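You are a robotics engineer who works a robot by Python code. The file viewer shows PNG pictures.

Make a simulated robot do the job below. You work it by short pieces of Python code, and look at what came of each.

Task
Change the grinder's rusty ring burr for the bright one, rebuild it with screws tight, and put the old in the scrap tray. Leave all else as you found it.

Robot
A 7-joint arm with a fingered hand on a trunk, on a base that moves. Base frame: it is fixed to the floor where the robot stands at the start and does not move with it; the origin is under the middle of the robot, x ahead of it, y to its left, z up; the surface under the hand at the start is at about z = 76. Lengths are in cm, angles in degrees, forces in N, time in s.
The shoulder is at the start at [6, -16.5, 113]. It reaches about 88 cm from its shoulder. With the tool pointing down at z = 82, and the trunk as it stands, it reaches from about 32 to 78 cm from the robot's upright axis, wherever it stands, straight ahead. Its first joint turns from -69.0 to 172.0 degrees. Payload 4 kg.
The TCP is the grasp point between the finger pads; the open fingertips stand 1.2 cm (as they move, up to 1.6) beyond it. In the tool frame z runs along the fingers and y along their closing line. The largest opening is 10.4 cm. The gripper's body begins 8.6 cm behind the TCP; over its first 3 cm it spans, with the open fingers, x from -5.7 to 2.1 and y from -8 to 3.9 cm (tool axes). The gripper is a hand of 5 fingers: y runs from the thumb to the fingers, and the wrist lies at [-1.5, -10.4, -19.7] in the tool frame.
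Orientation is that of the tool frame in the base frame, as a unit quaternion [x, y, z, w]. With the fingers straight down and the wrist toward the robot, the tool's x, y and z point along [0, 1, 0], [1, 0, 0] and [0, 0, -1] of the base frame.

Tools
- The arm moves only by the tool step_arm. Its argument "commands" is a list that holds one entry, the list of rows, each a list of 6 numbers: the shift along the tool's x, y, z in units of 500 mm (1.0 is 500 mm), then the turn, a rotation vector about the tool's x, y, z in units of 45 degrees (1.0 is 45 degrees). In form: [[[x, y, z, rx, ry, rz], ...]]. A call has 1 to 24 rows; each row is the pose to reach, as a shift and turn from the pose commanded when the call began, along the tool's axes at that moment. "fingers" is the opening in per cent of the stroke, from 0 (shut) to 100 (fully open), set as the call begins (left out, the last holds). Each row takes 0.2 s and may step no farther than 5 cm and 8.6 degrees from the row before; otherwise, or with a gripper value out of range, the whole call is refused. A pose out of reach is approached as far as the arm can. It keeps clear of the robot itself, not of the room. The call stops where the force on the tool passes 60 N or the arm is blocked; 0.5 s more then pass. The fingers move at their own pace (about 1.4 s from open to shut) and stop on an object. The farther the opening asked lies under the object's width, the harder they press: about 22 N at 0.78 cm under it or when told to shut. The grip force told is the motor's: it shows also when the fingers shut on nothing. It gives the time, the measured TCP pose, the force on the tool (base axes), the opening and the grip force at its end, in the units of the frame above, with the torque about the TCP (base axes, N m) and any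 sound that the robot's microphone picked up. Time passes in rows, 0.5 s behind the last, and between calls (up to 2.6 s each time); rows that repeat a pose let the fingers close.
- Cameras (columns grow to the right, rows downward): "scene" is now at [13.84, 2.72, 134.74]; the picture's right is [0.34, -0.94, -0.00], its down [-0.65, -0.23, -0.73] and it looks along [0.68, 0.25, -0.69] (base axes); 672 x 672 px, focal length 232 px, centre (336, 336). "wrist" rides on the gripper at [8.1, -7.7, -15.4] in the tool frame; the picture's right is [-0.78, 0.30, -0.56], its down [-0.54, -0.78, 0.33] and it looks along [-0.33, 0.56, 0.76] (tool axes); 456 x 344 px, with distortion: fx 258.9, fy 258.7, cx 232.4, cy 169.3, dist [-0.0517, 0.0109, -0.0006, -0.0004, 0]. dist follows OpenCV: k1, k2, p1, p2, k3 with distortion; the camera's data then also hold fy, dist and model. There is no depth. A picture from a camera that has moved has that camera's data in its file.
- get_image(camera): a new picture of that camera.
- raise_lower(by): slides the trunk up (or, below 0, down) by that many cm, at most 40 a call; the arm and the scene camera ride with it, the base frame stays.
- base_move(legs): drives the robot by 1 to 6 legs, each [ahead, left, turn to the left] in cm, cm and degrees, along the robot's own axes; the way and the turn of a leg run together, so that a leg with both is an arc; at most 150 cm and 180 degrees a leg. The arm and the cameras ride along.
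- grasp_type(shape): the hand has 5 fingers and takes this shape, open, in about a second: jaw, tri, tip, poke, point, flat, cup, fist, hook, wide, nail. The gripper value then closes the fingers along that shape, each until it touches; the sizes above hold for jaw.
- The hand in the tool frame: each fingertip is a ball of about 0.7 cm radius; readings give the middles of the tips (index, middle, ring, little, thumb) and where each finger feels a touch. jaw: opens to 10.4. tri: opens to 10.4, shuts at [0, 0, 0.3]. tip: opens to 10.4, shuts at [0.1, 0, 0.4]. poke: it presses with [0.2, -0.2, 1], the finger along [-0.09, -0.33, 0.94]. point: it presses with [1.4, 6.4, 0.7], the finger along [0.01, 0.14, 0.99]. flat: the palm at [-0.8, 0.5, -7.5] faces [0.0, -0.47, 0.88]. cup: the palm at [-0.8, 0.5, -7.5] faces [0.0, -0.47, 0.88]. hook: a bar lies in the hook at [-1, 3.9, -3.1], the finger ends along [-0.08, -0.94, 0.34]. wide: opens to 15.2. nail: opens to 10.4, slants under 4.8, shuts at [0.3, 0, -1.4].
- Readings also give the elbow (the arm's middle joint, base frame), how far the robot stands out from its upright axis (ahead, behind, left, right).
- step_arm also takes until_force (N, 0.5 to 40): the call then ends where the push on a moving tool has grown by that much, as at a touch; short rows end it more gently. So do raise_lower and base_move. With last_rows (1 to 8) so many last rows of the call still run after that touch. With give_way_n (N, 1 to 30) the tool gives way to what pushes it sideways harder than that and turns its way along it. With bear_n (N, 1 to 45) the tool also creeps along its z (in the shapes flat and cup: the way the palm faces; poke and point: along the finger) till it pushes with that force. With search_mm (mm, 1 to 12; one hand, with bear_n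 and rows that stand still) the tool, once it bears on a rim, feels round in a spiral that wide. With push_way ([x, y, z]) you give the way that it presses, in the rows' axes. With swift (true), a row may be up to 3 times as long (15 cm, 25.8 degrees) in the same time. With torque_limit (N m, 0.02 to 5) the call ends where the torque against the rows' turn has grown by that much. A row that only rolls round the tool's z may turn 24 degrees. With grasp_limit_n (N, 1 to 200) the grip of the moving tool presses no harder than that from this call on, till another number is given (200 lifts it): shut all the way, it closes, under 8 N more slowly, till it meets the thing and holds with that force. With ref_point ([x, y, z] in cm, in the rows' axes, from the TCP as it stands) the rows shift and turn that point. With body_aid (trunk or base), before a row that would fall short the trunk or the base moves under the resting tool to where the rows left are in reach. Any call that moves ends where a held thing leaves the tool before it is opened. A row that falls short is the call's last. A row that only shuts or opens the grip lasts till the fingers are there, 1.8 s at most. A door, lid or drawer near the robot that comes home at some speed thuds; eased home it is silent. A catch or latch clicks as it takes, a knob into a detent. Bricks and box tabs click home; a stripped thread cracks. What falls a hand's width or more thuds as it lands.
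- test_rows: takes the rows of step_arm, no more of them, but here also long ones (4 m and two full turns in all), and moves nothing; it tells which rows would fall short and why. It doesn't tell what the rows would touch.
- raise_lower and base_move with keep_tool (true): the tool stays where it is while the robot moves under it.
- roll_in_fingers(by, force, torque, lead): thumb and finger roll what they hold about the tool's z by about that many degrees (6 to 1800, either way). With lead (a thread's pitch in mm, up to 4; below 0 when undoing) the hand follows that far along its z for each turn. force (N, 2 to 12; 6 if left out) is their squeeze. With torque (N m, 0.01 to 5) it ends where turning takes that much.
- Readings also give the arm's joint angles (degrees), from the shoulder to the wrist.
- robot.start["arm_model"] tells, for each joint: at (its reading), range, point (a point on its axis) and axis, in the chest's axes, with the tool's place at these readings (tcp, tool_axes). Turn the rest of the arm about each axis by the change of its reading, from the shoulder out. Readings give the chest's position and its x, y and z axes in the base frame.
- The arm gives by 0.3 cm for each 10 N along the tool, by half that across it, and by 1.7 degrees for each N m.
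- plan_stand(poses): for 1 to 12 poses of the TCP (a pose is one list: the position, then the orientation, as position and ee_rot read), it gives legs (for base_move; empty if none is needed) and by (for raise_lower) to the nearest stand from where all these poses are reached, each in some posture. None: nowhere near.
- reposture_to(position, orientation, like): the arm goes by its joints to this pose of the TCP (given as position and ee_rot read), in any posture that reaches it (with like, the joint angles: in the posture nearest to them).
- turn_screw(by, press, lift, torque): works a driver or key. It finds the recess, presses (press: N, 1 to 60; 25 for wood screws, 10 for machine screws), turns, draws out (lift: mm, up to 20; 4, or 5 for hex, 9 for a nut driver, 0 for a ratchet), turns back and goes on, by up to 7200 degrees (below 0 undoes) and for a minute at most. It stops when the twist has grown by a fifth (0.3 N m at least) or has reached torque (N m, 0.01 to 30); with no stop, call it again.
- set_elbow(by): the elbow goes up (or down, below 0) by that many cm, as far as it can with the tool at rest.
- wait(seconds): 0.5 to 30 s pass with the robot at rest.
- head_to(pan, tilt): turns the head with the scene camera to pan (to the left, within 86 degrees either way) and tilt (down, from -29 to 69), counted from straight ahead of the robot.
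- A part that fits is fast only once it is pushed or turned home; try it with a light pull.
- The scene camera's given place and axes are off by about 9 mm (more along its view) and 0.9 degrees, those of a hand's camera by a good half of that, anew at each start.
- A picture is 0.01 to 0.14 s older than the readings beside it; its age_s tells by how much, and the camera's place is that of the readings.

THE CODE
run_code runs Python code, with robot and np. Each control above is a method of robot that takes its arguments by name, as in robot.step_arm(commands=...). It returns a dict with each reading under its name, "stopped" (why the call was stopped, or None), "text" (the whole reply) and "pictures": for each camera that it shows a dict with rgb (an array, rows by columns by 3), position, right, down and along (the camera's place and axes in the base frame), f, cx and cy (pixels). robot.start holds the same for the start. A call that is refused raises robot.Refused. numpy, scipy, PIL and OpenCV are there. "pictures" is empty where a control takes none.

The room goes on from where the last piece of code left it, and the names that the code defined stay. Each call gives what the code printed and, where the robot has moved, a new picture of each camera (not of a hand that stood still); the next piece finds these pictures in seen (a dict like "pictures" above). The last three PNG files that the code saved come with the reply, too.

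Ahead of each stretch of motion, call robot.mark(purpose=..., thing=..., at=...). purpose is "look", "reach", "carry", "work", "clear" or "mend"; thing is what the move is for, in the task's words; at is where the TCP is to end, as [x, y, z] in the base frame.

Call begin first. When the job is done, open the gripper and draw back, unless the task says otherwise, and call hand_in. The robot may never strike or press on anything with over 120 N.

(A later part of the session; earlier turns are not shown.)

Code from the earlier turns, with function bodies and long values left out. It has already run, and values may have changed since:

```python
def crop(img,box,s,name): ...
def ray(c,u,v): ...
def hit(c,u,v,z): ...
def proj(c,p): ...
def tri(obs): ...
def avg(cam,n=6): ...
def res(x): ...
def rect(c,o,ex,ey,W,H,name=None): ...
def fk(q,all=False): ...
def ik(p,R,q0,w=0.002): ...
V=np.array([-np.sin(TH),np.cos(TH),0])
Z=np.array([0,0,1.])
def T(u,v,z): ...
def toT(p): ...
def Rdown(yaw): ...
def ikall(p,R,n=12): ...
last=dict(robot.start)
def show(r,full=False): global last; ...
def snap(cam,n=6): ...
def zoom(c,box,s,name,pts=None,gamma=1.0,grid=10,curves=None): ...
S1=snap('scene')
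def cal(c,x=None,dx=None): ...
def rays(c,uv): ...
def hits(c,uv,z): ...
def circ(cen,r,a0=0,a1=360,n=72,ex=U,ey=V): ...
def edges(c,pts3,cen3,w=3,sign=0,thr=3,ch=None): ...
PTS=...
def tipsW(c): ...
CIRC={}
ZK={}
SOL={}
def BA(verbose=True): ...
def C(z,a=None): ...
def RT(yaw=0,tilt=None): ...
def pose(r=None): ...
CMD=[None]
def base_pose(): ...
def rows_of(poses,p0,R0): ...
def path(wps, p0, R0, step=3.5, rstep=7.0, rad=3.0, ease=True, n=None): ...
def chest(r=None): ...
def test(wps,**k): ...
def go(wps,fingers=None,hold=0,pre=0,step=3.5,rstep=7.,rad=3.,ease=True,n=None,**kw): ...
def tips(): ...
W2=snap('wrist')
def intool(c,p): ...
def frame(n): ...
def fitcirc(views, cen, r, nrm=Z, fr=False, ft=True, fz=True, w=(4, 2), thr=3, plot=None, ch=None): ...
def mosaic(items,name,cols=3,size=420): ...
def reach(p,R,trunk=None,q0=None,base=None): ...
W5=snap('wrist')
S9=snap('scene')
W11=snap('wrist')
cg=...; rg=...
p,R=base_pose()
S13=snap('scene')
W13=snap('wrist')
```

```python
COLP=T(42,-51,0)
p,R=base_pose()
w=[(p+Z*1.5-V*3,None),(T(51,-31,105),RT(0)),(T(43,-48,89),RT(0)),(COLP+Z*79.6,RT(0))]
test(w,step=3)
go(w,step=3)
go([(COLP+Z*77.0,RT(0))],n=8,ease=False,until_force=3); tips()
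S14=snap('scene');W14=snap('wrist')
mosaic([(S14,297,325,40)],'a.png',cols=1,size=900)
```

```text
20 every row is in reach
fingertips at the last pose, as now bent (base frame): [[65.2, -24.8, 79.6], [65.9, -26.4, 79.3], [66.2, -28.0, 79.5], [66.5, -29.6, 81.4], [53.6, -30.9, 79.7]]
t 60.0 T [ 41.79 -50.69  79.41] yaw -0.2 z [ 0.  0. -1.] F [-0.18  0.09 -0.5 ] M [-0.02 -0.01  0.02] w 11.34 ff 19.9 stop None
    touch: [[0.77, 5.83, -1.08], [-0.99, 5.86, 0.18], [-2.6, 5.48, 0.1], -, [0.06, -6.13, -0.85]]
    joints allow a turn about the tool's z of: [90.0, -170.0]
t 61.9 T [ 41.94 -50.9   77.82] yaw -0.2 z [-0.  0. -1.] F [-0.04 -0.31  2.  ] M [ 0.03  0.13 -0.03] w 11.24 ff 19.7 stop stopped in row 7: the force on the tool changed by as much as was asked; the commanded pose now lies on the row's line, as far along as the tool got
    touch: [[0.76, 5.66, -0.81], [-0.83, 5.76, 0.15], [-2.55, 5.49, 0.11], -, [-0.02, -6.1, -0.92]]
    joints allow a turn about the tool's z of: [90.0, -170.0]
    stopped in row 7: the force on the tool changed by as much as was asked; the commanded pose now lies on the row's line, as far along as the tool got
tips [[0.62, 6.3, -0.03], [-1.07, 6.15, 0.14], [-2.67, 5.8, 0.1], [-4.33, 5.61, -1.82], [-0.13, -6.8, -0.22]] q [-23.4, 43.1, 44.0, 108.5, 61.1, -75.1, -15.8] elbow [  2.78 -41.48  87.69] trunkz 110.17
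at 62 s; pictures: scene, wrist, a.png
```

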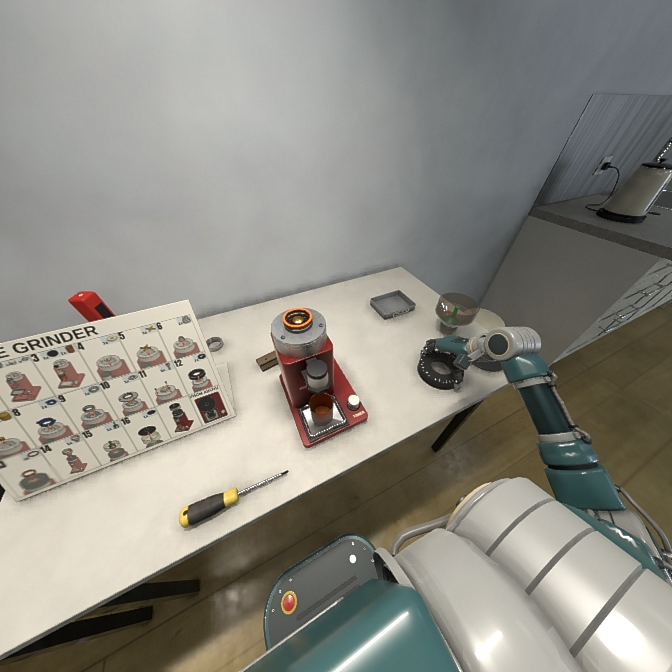

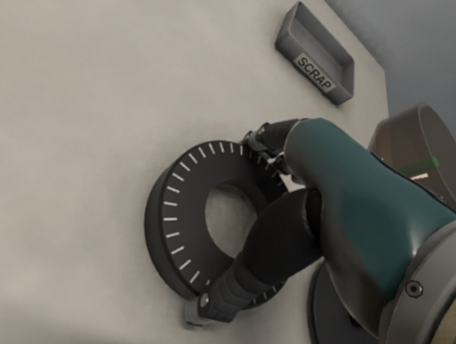

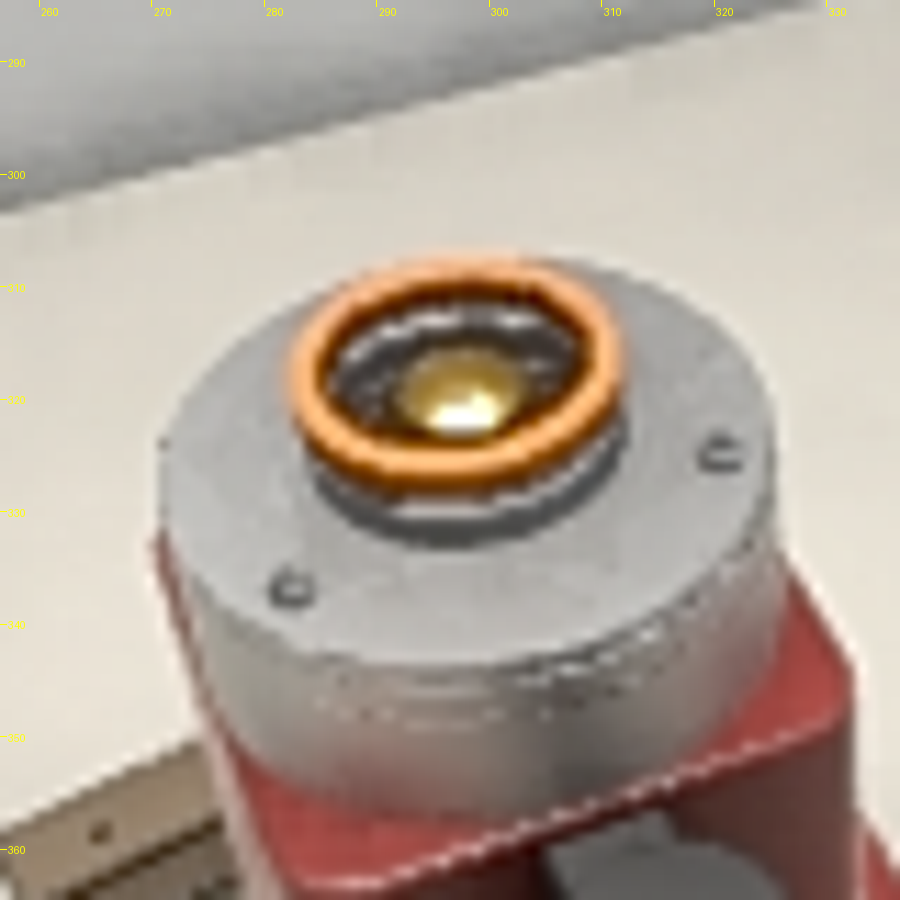

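```python
COLPUT=pose()
robot.mark(purpose='clear',thing='adjusting collar',at=(COLP+Z*86).tolist())
go([],fingers=95,hold=3)
W15=snap('wrist',4)
robot.mark(purpose='reach',thing='electric driver',at=T(88.8,30.2,96).tolist())
go([(COLP+Z*86,RT(0)),(T(48,-40,103),RT(0)),(T(57,-27,106),RT(0)),(T(60,-20,104),RT(0))],step=4); tips()
S16=snap('scene');W16=snap('wrist',8)
zoom(W16,(40,150,260,344),6,'a.png',gamma=0.8)
```

```text
t 63.7 T [ 41.93 -50.89  77.78] yaw -0.2 z [ 0.  0. -1.] F [-0.22 -0.   -0.5 ] M [-0.01  0.03 -0.02] w 14.58 ff 0.1 stop None
    mean force: [0.24, 0.06, 0.2]
    joints allow a turn about the tool's z of: [90.0, -170.0]
t 67.4 T [ 59.7  -19.75 103.86] yaw 0.0 z [-0. -0. -1.] F [-0.19  0.31 -0.3 ] M [0.03 0.02 0.  ] w 14.58 ff 0.1 stop None
    joints allow a turn about the tool's z of: [80.0, -140.0]
tips [[0.64, 7.82, -1.06], [-1.11, 7.89, -1.04], [-2.72, 7.94, -1.29], [-4.41, 7.3, -3.32], [-0.04, -7.96, -1.23]] q [-32.1, 133.4, 39.9, 111.4, 91.8, -53.0, 57.6] elbow [ 25.29 -41.3  129.78] trunkz 109.98
at 67 s; pictures: scene, wrist, a.png
```

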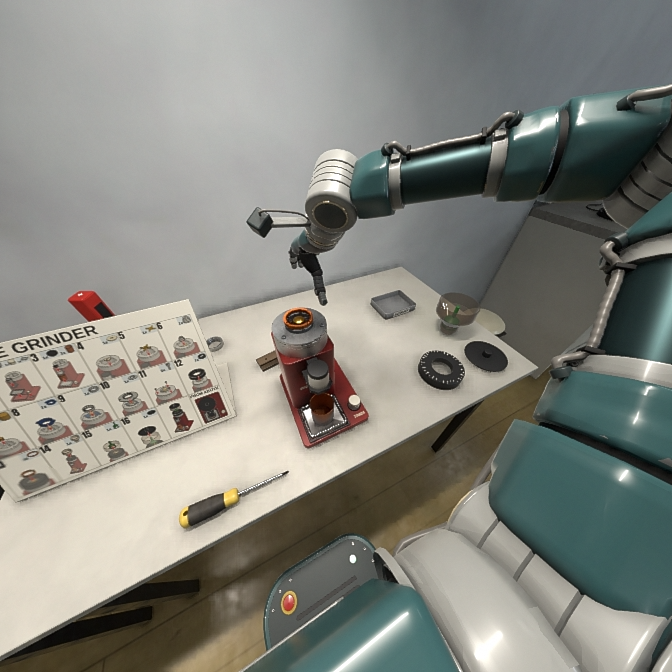

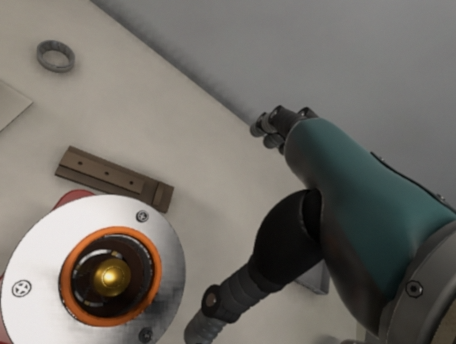

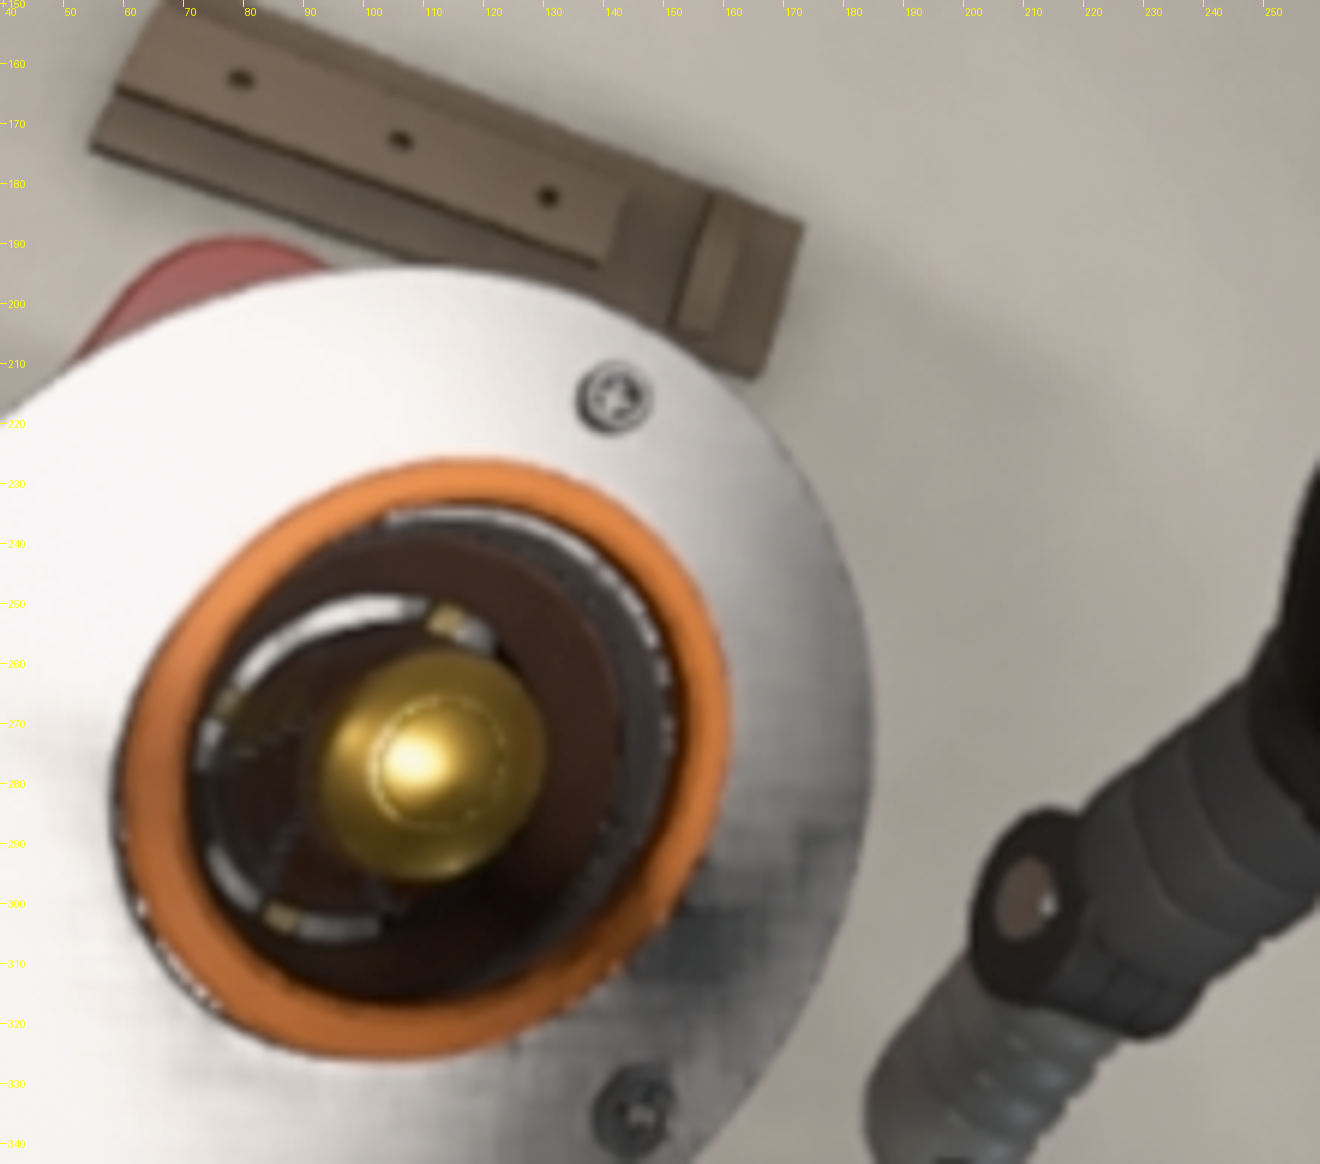

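```python
mosaic([(W16,21,288,14),(W16,142,216,14),(W16,145,333,14),(S14,282,336,8),(S14,320,325,8),(W13,223,185,12),(S16,284,337,8),(S16,321,325,8),(W16,56,56,24)],'a.png')
mosaic([(W16,115,180,65),(W11,135,160,30),(S16,266,360,16),(W14,316,50,55)],'b.png',cols=2,size=600)
```

```text
at 67 s; pictures: a.png, b.png
```

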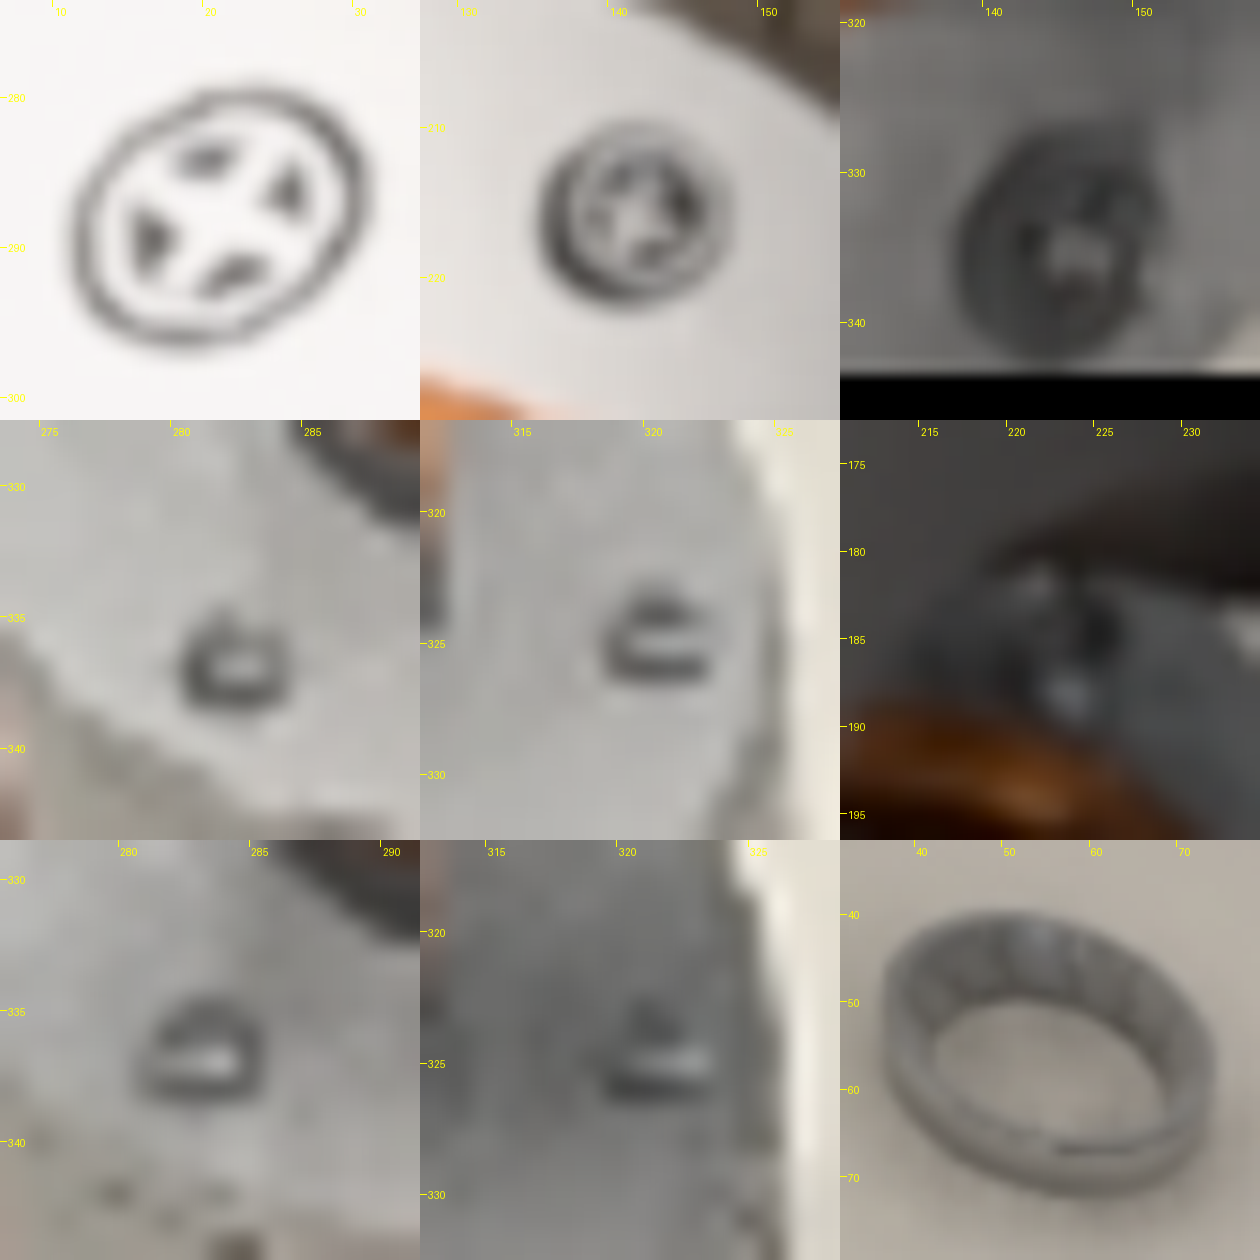

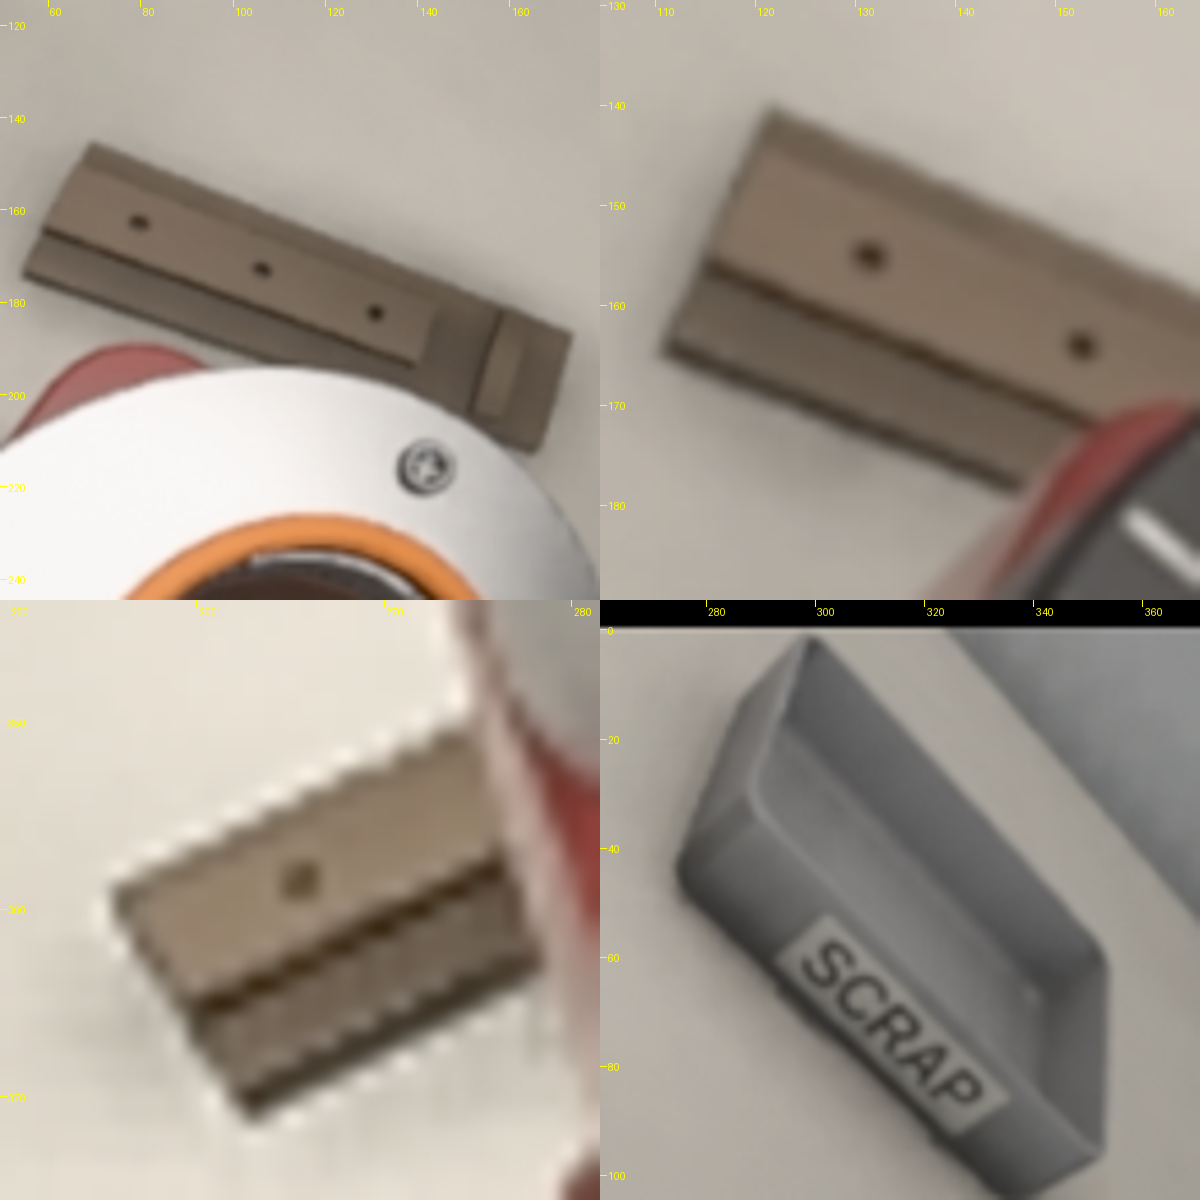

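```python
def blob(c,u,v,h=3,dark=True):
    g=c['rgb'].astype(float).mean(2)
    for _ in range(3):
        iu,iv=int(round(u)),int(round(v)); a=g[iv-h:iv+h+1,iu-h:iu+h+1]; bg=np.median(np.r_[a[0],a[-1],a[:,0],a[:,-1]])
        w=(bg-a if dark else a-bg); w=np.clip(w-0.3*w.max(),0,None); yy,xx=np.mgrid[-h:h+1,-h:h+1]
        u,v=iu+(w*xx).sum()/w.sum(),iv+(w*yy).sum()/w.sum()
    return float(u),float(v)
PTS['hole1']+= [(W16,*blob(W16,79.5,162.6,4),.3),(W11,*blob(W11,131.5,155),.3),(S16,*blob(S16,265.4,358.4,2),.4),(W5,*blob(W5,118,176),.3)]
PTS['hole2']+= [(W16,*blob(W16,106.1,172.7,4),.3),(W11,*blob(W11,152.5,164),.3),(W5,*blob(W5,136.2,183),.3)]
PTS['scrA']=[(W16,21.3,288.1,.5),(S14,282.5,336.3,.5),(S16,283.2,336.2,.5)]
PTS['scrC']=[(W16,145.7,334.2,.8),(S14,320.5,324.6,.5),(S16,321.6,324.6,.5)]
PTS['scrB']=[(W16,142.1,215.6,.5),(W13,223.5,185.3,.8)]
ch=[1,0,-1]
CIRC['gasket']=dict(init=[*cg,rg],axis='g',asig=.05,obs=[(c,edges(c,circ(cg,rg,a0,a1,50),cg,w=w_,sign=-1,ch=ch)) for c,a0,a1,w_ in((S9,0,360,2),(W11,0,360,2),(W16,0,360,4),(S14,-90,60,2))])
pl=C(99.75)
CIRC['plate']=dict(init=[*pl,5.55],axis='g',asig=.05,obs=[(W16,edges(W16,circ(pl,5.55,-90,60,50),pl,w=6,sign=0,thr=2))])
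ZK['plate']=(99.7,.3)
import inspect
src=inspect.getsource(BA) if False else None
BA()
h3=hit(cal(W16),*blob(W16,130.8,182.3,4),SOL['hole2'][2]);print('hole3',toT(h3))
for n in 'ABC':
    d=toT(SOL['scr'+n]-C(0,SOL['gasket'])); print(n,np.hypot(*d[:2]),np.degrees(np.arctan2(d[1],d[0])))
```

```text
timer [ 42.35 -22.92  80.19] [ 0.3  0.3  0.  -1.4 -0.1 -0.1  0.3  0.3 -0.3  0.3]
knob [ 53.1  -14.82 113.97] [-0.1 -0.3  0.9  0.9 -0.3  0.4 -0.1 -1.1]
cap [ 43.58 -14.64  96.66] [-0.1 -0.1 -0.1  0.4 -0.4 -0.   0.5 -0.1]
tBR [ 97.17 -79.49  75.92] [ 0.  -0.1 -0.   0.2 -0.  -0.2]
tFL [30.83 50.53 75.92] [-0.1 -0.1  0.   0.1]
tFR [ 29.81 -79.34  75.92] [-0.  0.]
sdtip [35.38 -3.34 76.62] [ 0.3 -0.2 -0.4  0.1]
drv [88.88 30.19 98.41] [-0.2  0.1  0.3 -0.1]
cardTR [ 68.65   4.53 102.26] [-0.4 -0.2  0.2  0.7 -0.3 -0.8  0.5  0.5]
cardTL [ 69.49  47.33 101.9 ] [ 0.1 -0.1 -0.2  0. ]
trayBL [ 77.95 -50.16  78.83] [-0.1  0.5  0.2 -0.  -0.5 -0.1  0.8  0.1]
trayFR [ 68.04 -63.55  78.56] [ 0.9 -0.2 -0.5 -0.2 -0.1  0.3]
trayBR [ 77.36 -62.82  79.49] [ 0.1 -0.5 -0.3  0.1  0.1  0.2]
hole1 [67.19 -6.47 77.51] [-0.6  0.1 -0.6  0.2 -0.4  0.3 -0.2  0.1  0.8 -0.6  0.5  0.2  0.1  0.1]
hole2 [ 68.05 -10.47  77.15] [-0.5  0.1 -0.1  0.3 -0.1  0.2  0.3 -0.2  0.2 -0.2]
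scrA [ 50.75 -10.8  100.12] [ 0.2  0.2 -0.5  0.  -0.4  0.1]
scrC [ 50.72 -18.87  99.98] [-0.2 -0.1  0.4 -0.  -0.1 -0.1]
scrB [ 57.69 -14.86 100.24] [ 0.   0.1 -0.  -0.1]
fix [-0.1  0.3 -0.6  0.9 -0.7  1.1  0.9 -1.4  0.4 -0.2  0.7 -0.1  0.6 -0.1  0.6 -0.3 -0.8 -0.4  0.4 -0.5 -0.1 -0.1  0.2 -0.5]
lid [ 53.14 -14.84 112.13] r 6.12 [(50, -0.0, 0.18), (50, 0.01, 0.12), (50, -0.01, 0.12), (36, 0.0, 0.14)]
gasket [ 53.27 -14.85 101.75] r 2.93 [(50, -0.44, 0.14), (50, -0.07, 0.14), (50, 0.13, 0.21), (50, 0.0, 0.09)]
plate [ 53.15 -14.86  99.8 ] r 5.65 [(50, 0.0, 0.26)]
cal {'scene': array([ 1.28, -0.3 , -0.35, -0.11,  0.33,  0.45]), 'wrist': array([ 0.21,  0.06, -0.59, -0.33,  0.46,  0.07])} table 75.92 sd [0.16 0.15 0.12 0.17 0.18 0.12 0.08 0.08 0.18 0.17 0.19 0.13 0.44] cost 43.570789146448156
hole3 [ 68.86 -14.39  77.15]
A 4.7705849857143034 121.91677031736752
B 4.421017474370146 -0.13291454532755426
C 4.764028527535182 -122.37229963729784
at 67 s; pictures: none, as the robot has not moved
```

```python
DRV=T(88.8,30.2,0)
qA=np.array(last['joint angles']); qB=np.array([100,16,-100,80,70,-50,60.])
for base in [(14,20,0),(14,30,0),(14,45,0),(14,55,0),(14,10,25),(14,20,25),(14,30,25),(16,10,40),(12,20,40)]:
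    s=str(base)
    for nm,p,yw in (('drv-20',DRV+Z*95.5,-20),('drv70',DRV+Z*95.5,70),('drv20',DRV+Z*95.5,20),('grind',C(118),20),('blk',T(68,-10,96),20)):
        s+='  %s %.1f/%.1f'%(nm,reach(p,RT(yw),118,qA,base)[0],reach(p,RT(yw),118,qB,base)[0])
    print(s)
mosaic([(S16,92,308,30),(W2,25,25,25),(S1,322,295,20)],'a.png',cols=3,size=500)
```

```text
(14, 20, 0)  drv-20 22.7/0.0  drv70 20.4/2.1  drv20 19.6/0.0  grind 0.0/0.0  blk 0.0/0.0
(14, 30, 0)  drv-20 16.3/0.0  drv70 15.1/0.8  drv20 13.4/0.0  grind 0.0/0.0  blk 0.0/0.0
(14, 45, 0)  drv-20 8.3/0.0  drv70 10.1/1.1  drv20 6.4/0.0  grind 0.0/0.0  blk 0.0/0.0
(14, 55, 0)  drv-20 4.6/0.0  drv70 9.0/2.7  drv20 4.0/0.0  grind 0.2/0.2  blk 2.4/0.2
(14, 10, 25)  drv-20 12.8/0.0  drv70 9.2/0.0  drv20 8.8/0.0  grind 0.0/0.0  blk 0.0/0.0
(14, 20, 25)  drv-20 6.0/0.0  drv70 4.0/0.0  drv20 2.3/0.0  grind 0.0/0.0  blk 0.0/0.0
(14, 30, 25)  drv-20 0.0/0.0  drv70 2.2/0.0  drv20 0.0/0.0  grind 0.0/0.0  blk 0.0/0.0
(16, 10, 40)  drv-20 2.6/0.0  drv70 0.5/0.0  drv20 0.0/0.0  grind 0.0/0.0  blk 0.0/0.0
(12, 20, 40)  drv-20 0.0/0.0  drv70 0.7/0.0  drv20 0.0/0.0  grind 0.0/0.0  blk 0.0/0.0
at 67 s; pictures: a.png
```

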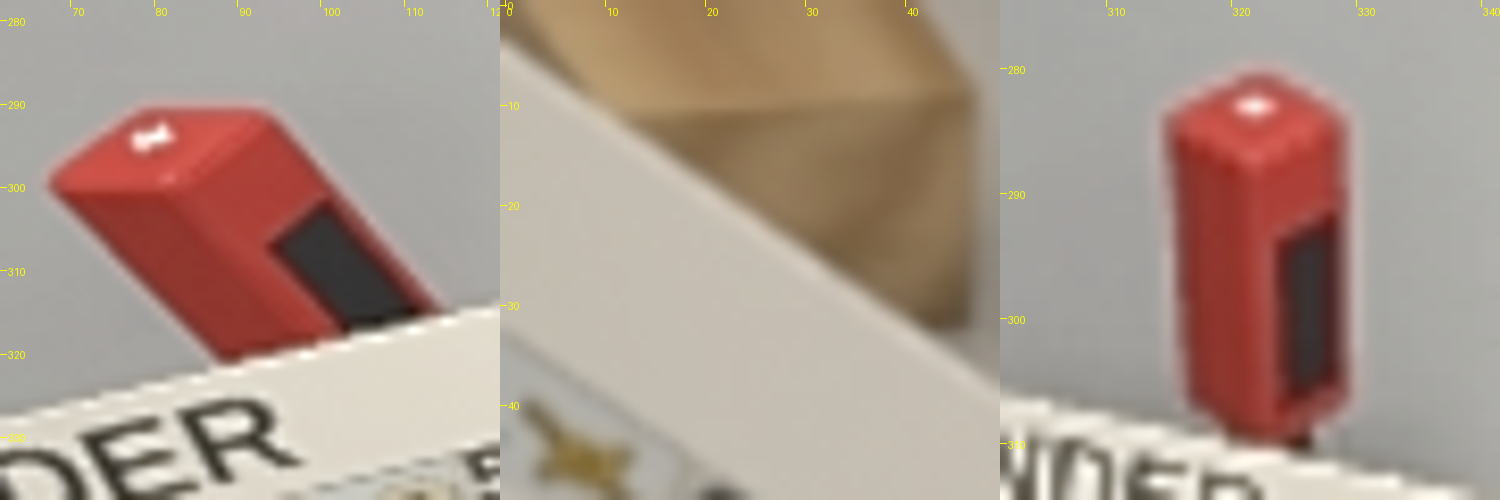

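```python
zoom(S1,(180,430,420,672),4,'a.png',gamma=0.55,grid=20)
zoom(S16,(0,500,420,672),3,'b.png',gamma=0.55,grid=20)
for uv in [(266,498),(270,494),(241,486),(246,481)]: print(uv,toT(hit(cal(S1),*uv,0)))
for uv in [(198,582),(200,592),(152,608),(152,617)]: print(uv,toT(hit(cal(S16),*uv,0)))
for z in (15,25,35):
    print(z,[ (toT(hit(cal(S1),*uv,z))[:2]-[5.47,-1.25]).round() for uv in [(274,600),(290,562),(315,549),(350,563),(385,588),(397,625),(394,668)]])
```

```text
(266, 498) [34.73 44.77  0.  ]
(270, 494) [36.94 43.72  0.  ]
(241, 486) [35.07 60.28  0.  ]
(246, 481) [37.93 59.13  0.  ]
(198, 582) [37.4  44.52  0.  ]
(200, 592) [34.22 43.98  0.  ]
(152, 608) [37.65 60.29  0.  ]
(152, 617) [35.21 60.15  0.  ]
15 [array([ 1., 22.]), array([12., 21.]), array([19., 13.]), array([20., -2.]), array([ 18., -16.]), array([ 10., -21.]), array([  1., -22.])]
25 [array([ 2., 20.]), array([12., 20.]), array([19., 12.]), array([19., -1.]), array([ 17., -14.]), array([ 11., -20.]), array([  2., -20.])]
35 [array([ 3., 19.]), array([12., 18.]), array([18., 11.]), array([19., -1.]), array([ 17., -13.]), array([ 11., -18.]), array([  3., -18.])]
at 67 s; pictures: a.png, b.png
```

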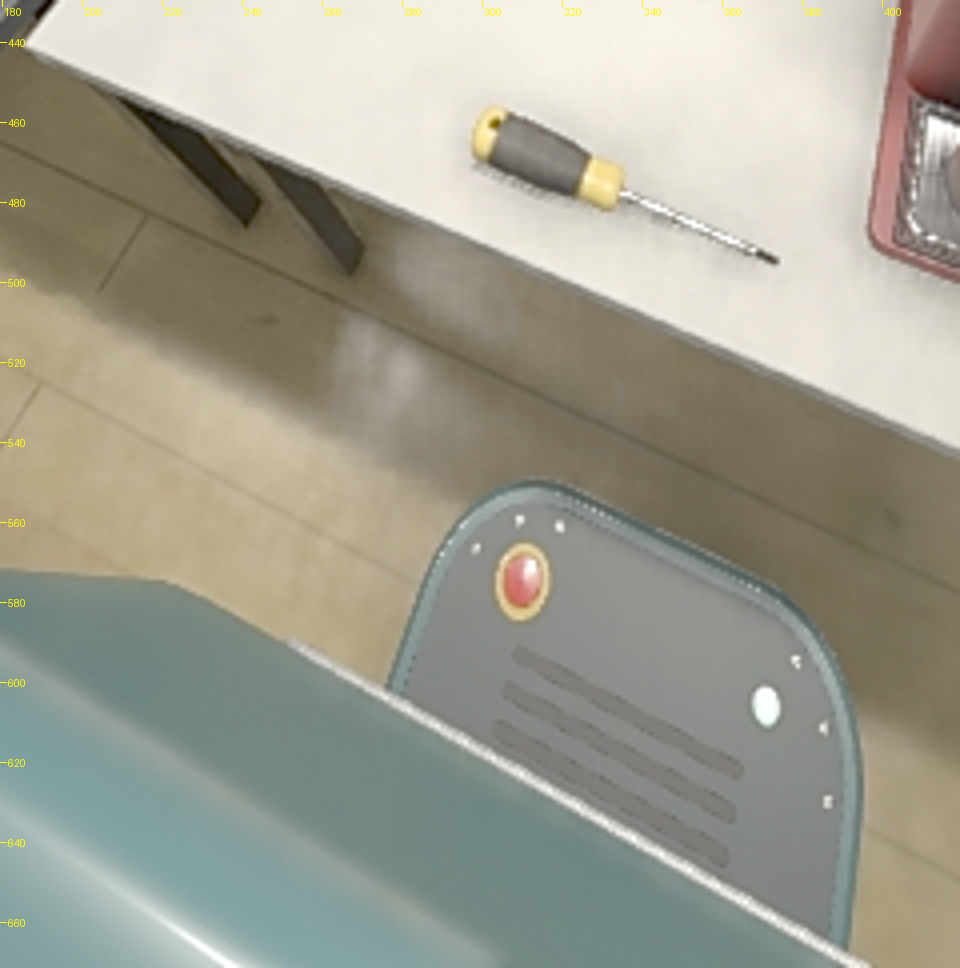

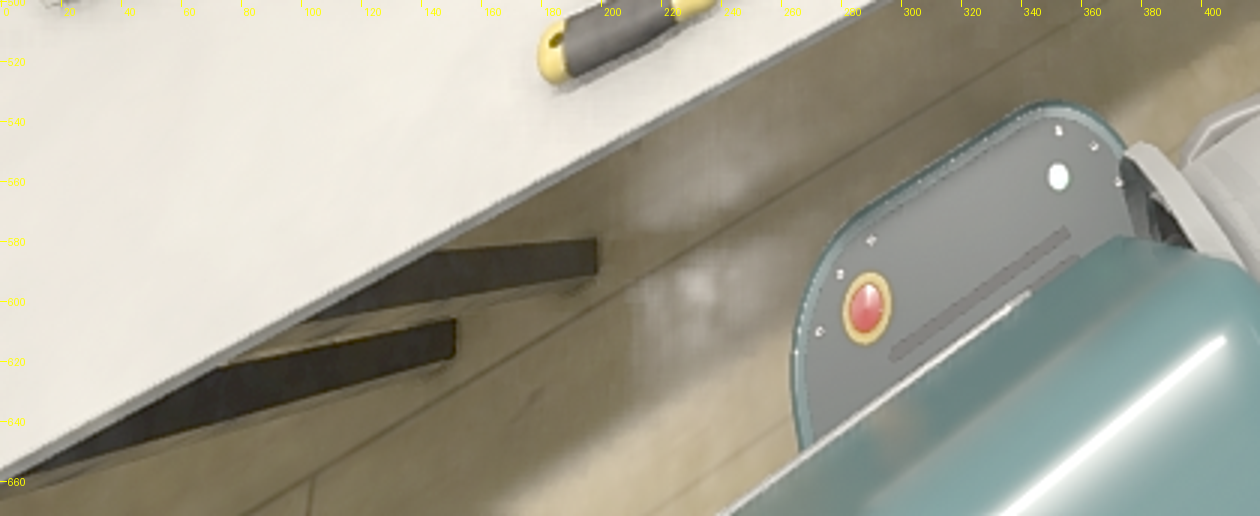

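```python
def drive(u,v,h,**kw):
    x,y,hd=last['robot x, y, heading']; d=T(u,v,0)[:2]-[x,y]; turn=25.3+h-hd
    a=np.radians(turn/2); k=a/np.sin(a) if abs(a)>1e-6 else 1; th=np.radians(hd)+a
    leg=[float(k*(d[0]*np.cos(th)+d[1]*np.sin(th))),float(k*(-d[0]*np.sin(th)+d[1]*np.cos(th))),float(turn)]
    r=show(robot.base_move(legs=[leg],**kw)); CMD[0]=None
    x,y,hd=r['robot x, y, heading']; print('base',toT([x,y,0])[:2],round(hd-25.3,1)); return r
robot.mark(purpose='reach',thing='electric driver',at=T(88.8,30.2,96).tolist())
show(robot.raise_lower(by=9))
drive(13,23,28)
show(robot.head_to(pan=-30,tilt=45)); tips()
S17=snap('scene');W17=snap('wrist')
```

```text
t 69.0 T [ 59.71 -19.88 112.82] yaw 0.1 z [-0. -0. -1.] F [ 1.13 -0.42 -0.4 ] M [-0.02 -0.02  0.  ] w 14.58 ff 0.1 stop None
t 71.3 T [ 69.81  32.59 112.74] yaw 28.1 z [ 0.   -0.01 -1.  ] F [ 0.68 -0.43  0.3 ] M [-0.01  0.    0.01] w 14.58 ff 0.0 stop None
base [12.66 23.45] 28.0
t 72.4 T [ 69.75  32.43 112.94] yaw 28.0 z [ 0.  0. -1.] F [ 0.14 -0.18 -0.1 ] M [-0.07 -0.02  0.  ] w 14.58 ff 0.0 stop None
tips [[0.64, 7.82, -1.06], [-1.11, 7.89, -1.04], [-2.72, 7.94, -1.29], [-4.41, 7.44, -3.33], [-0.04, -7.96, -1.23]] q [-32.3, 133.3, 40.0, 111.4, 91.7, -53.1, 57.5] elbow [ 49.44  -2.85 138.77] trunkz 119.12
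at 72 s; pictures: scene, wrist
```

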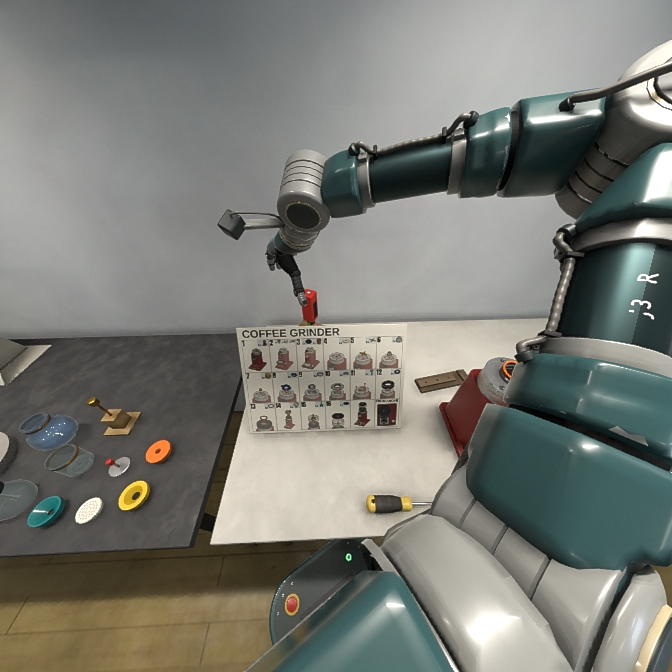

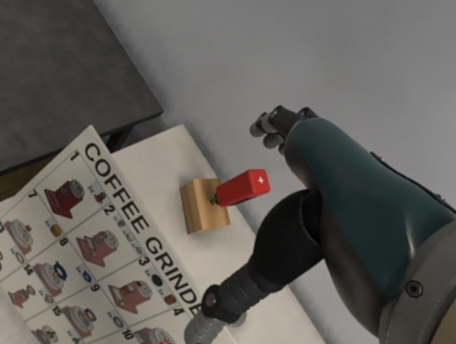

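```python
mosaic([(W17,226,197,52),(S17,308,308,24)],'a.png',cols=2,size=780)
mosaic([(S17,442,381,30),(S17,497,378,26)],'b.png',cols=2,size=600)
zoom(W17,(0,120,220,344),5,'c.png',gamma=.8,grid=20)
```

```text
at 72 s; pictures: a.png, b.png, c.png
```

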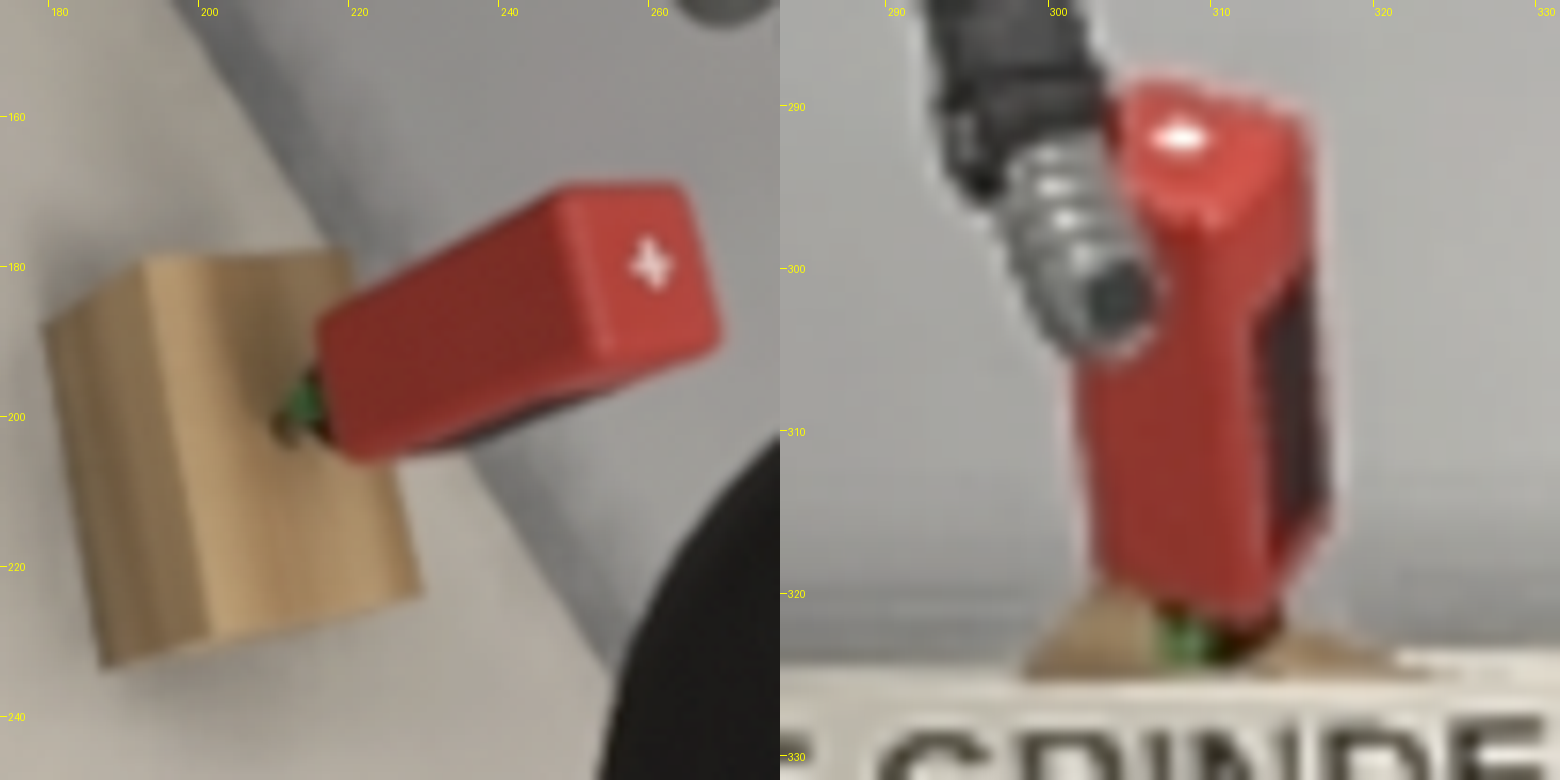

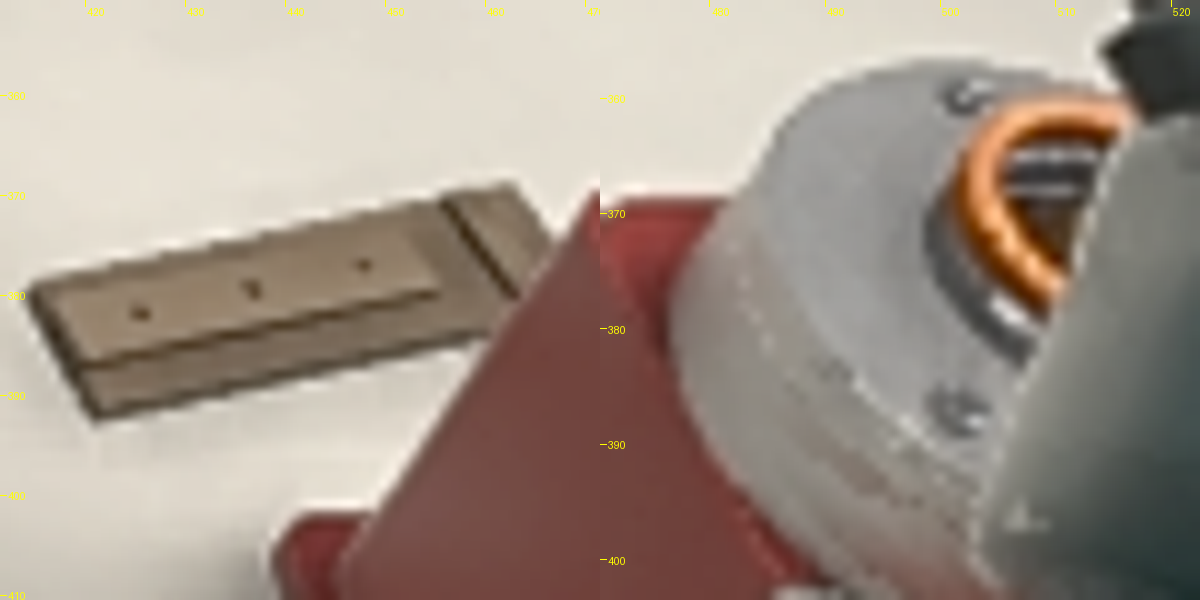

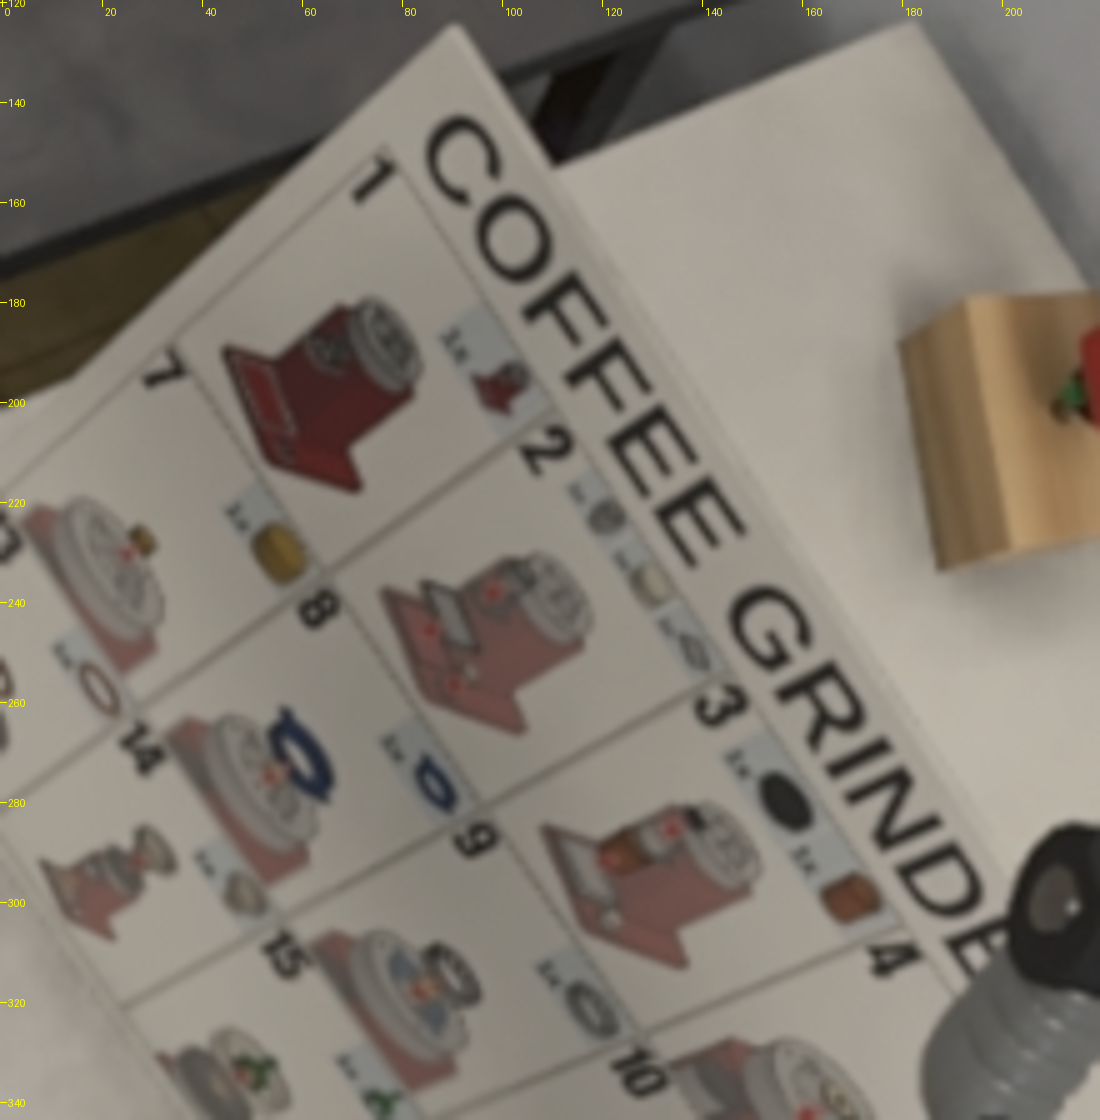

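```python
PTS['drv']+=[(W17,260.4,179.5,.4),(S17,308.1,291.8,.4),(S16,79.8,294,.5)]
PTS['cardTL'].append((W17,90.3,123.8,.7))
PTS['hole1'].append((S17,*blob(S17,424.6,381.6,2),.35));PTS['hole2'].append((S17,*blob(S17,435.7,379.4,2),.35))
PTS['hole3']=[(S17,*blob(S17,446.8,377,2),.35),(W16,*blob(W16,130.8,182.3,4),.3)]
PTS['scrA'].append((S17,501.6,387,.5));PTS['scrB'].append((S17,502.7,359.3,.6))
PTS['green']=[(W17,213.7,198.3,.7),(S17,308.5,323,.6)]
PTS['holdFR']=[(W17,201.8,229.7,.6),(W2,46.8,8.7,1.5)]
del PTS['holdFR']
BA()
zt=SOL['drv'][2]
cs=[hit(cal(W17),u,v,zt-.15) for u,v in [(247.7,168.7),(264.7,168.6),(270.6,190.5),(253,193.8)]]
for c in cs: print(toT(c))
for i in range(4):
    d=toT(cs[(i+1)%4]-cs[i]);print(np.linalg.norm(d).round(2),np.degrees(np.arctan2(d[1],d[0])).round(1))
for z in (80,81,82,83): print(z,[toT(hit(cal(W17),u,v,z))[:2] for u,v in [(193.3,178.5),(220,177.5),(230.3,223.8),(201.8,229.7),(212,202)]])
print([toT(hit(cal(W17),u,v,76))[:2] for u,v in [(179,187.7),(187,233.8)]])
```

```text
timer [ 42.29 -22.89  80.34] [ 0.4  0.4  0.1 -1.2 -0.2 -0.1  0.3  0.2 -0.3  0.2]
knob [ 53.05 -14.8  114.02] [-0.2 -0.3  0.9  0.9 -0.3  0.4 -0.1 -1.1]
cap [ 43.53 -14.63  96.77] [-0.  -0.1 -0.   0.4 -0.5 -0.1  0.5 -0.1]
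tBR [ 97.11 -79.43  75.99] [ 0.1 -0.1 -0.1  0.2  0.1 -0.2]
tFL [30.85 50.46 75.99] [ 0. -0. -0.  0.]
tFR [ 29.83 -79.24  75.99] [-0.  0.]
sdtip [35.36 -3.34 76.8 ] [ 0.3 -0.2 -0.4  0.1]
drv [88.5  30.02 98.65] [-0.3  0.1  0.2 -0.   0.  -0.1  0.3 -0.   0.   0.1]
cardTR [ 68.53   4.51 102.37] [-0.5 -0.2  0.1  0.7 -0.3 -0.7  0.5  0.5]
cardTL [ 68.69  46.5  102.49] [ 0.2 -0.5  0.2  0.4 -0.2 -0.1]
trayBL [ 77.83 -50.07  78.98] [-0.1  0.5  0.1 -0.  -0.5 -0.1  0.8  0.1]
trayFR [ 67.94 -63.42  78.72] [ 1.  -0.2 -0.5 -0.2 -0.1  0.2]
trayBR [ 77.22 -62.68  79.65] [ 0.1 -0.5 -0.3  0.2  0.1  0.2]
hole1 [67.03 -6.47 77.75] [-0.6  0.1 -0.5  0.2 -0.4  0.5 -0.3  0.2  0.8 -0.4  0.6  0.1  0.1  0.2 -0.4 -0.6]
hole2 [ 67.81 -10.45  77.57] [-0.3 -0.1 -0.1  0.4 -0.3  0.2  0.6 -0.2  0.2 -0.2 -0.4  0.2]
scrA [ 50.69 -10.78 100.17] [ 0.2  0.1 -0.5  0.2 -0.5  0.3  0.3 -0.2]
scrC [ 50.67 -18.84 100.05] [-0.2 -0.1  0.5 -0.  -0.1 -0.2]
scrB [ 57.64 -14.84 100.27] [ 0.   0.1 -0.1 -0.  -0.  -0.2]
hole3 [ 68.51 -14.42  77.63] [ 0.2  0.3  0.  -0.2]
green [86.43 30.88 87.21] [ 0.1  0.  -0.2  0.1]
fix [-0.   0.3 -0.5  0.8 -0.7  1.1  0.9 -1.6  0.4 -0.2  0.7 -0.1  0.6 -0.1  0.6 -0.3 -0.7 -0.4  0.4 -0.5 -0.1 -0.   0.2 -0.4]
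lid [ 53.08 -14.82 112.19] r 6.12 [(50, -0.01, 0.18), (50, 0.01, 0.12), (50, -0.01, 0.12), (36, 0.0, 0.14)]
gasket [ 53.21 -14.82 101.82] r 2.92 [(50, -0.44, 0.14), (50, -0.07, 0.15), (50, 0.13, 0.21), (50, 0.01, 0.09)]
plate [ 53.09 -14.84  99.81] r 5.66 [(50, 0.0, 0.26)]
cal {'scene': array([ 1.29, -0.31, -0.33, -0.09,  0.32,  0.45]), 'wrist': array([ 0.21,  0.06, -0.65, -0.35,  0.44,  0.03])} table 75.99 sd [0.12 0.14 0.12 0.15 0.13 0.09 0.07 0.07 0.17 0.15 0.16 0.12 0.43] cost 45.21411222464241
[87.56 32.67 98.5 ]
[90.92 30.93 98.5 ]
[89.25 27.42 98.5 ]
[85.55 28.99 98.5 ]
3.79 -27.4
3.89 -115.5
4.01 157.0
4.2 61.5
80 [array([89.59, 36.28]), array([95.93, 33.05]), array([91.12, 23.08]), array([84.35, 26.28]), array([90.27, 29.6 ])]
81 [array([88.96, 36.27]), array([95.17, 33.11]), array([90.46, 23.34]), array([83.83, 26.48]), array([89.62, 29.72])]
82 [array([88.33, 36.26]), array([94.41, 33.16]), array([89.8, 23.6]), array([83.31, 26.67]), array([88.98, 29.85])]
83 [array([87.7 , 36.25]), array([93.65, 33.22]), array([89.13, 23.86]), array([82.78, 26.87]), array([88.34, 29.98])]
[array([87.56, 36.32]), array([82.92, 26.92])]
at 72 s; pictures: none, as the robot has not moved
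```

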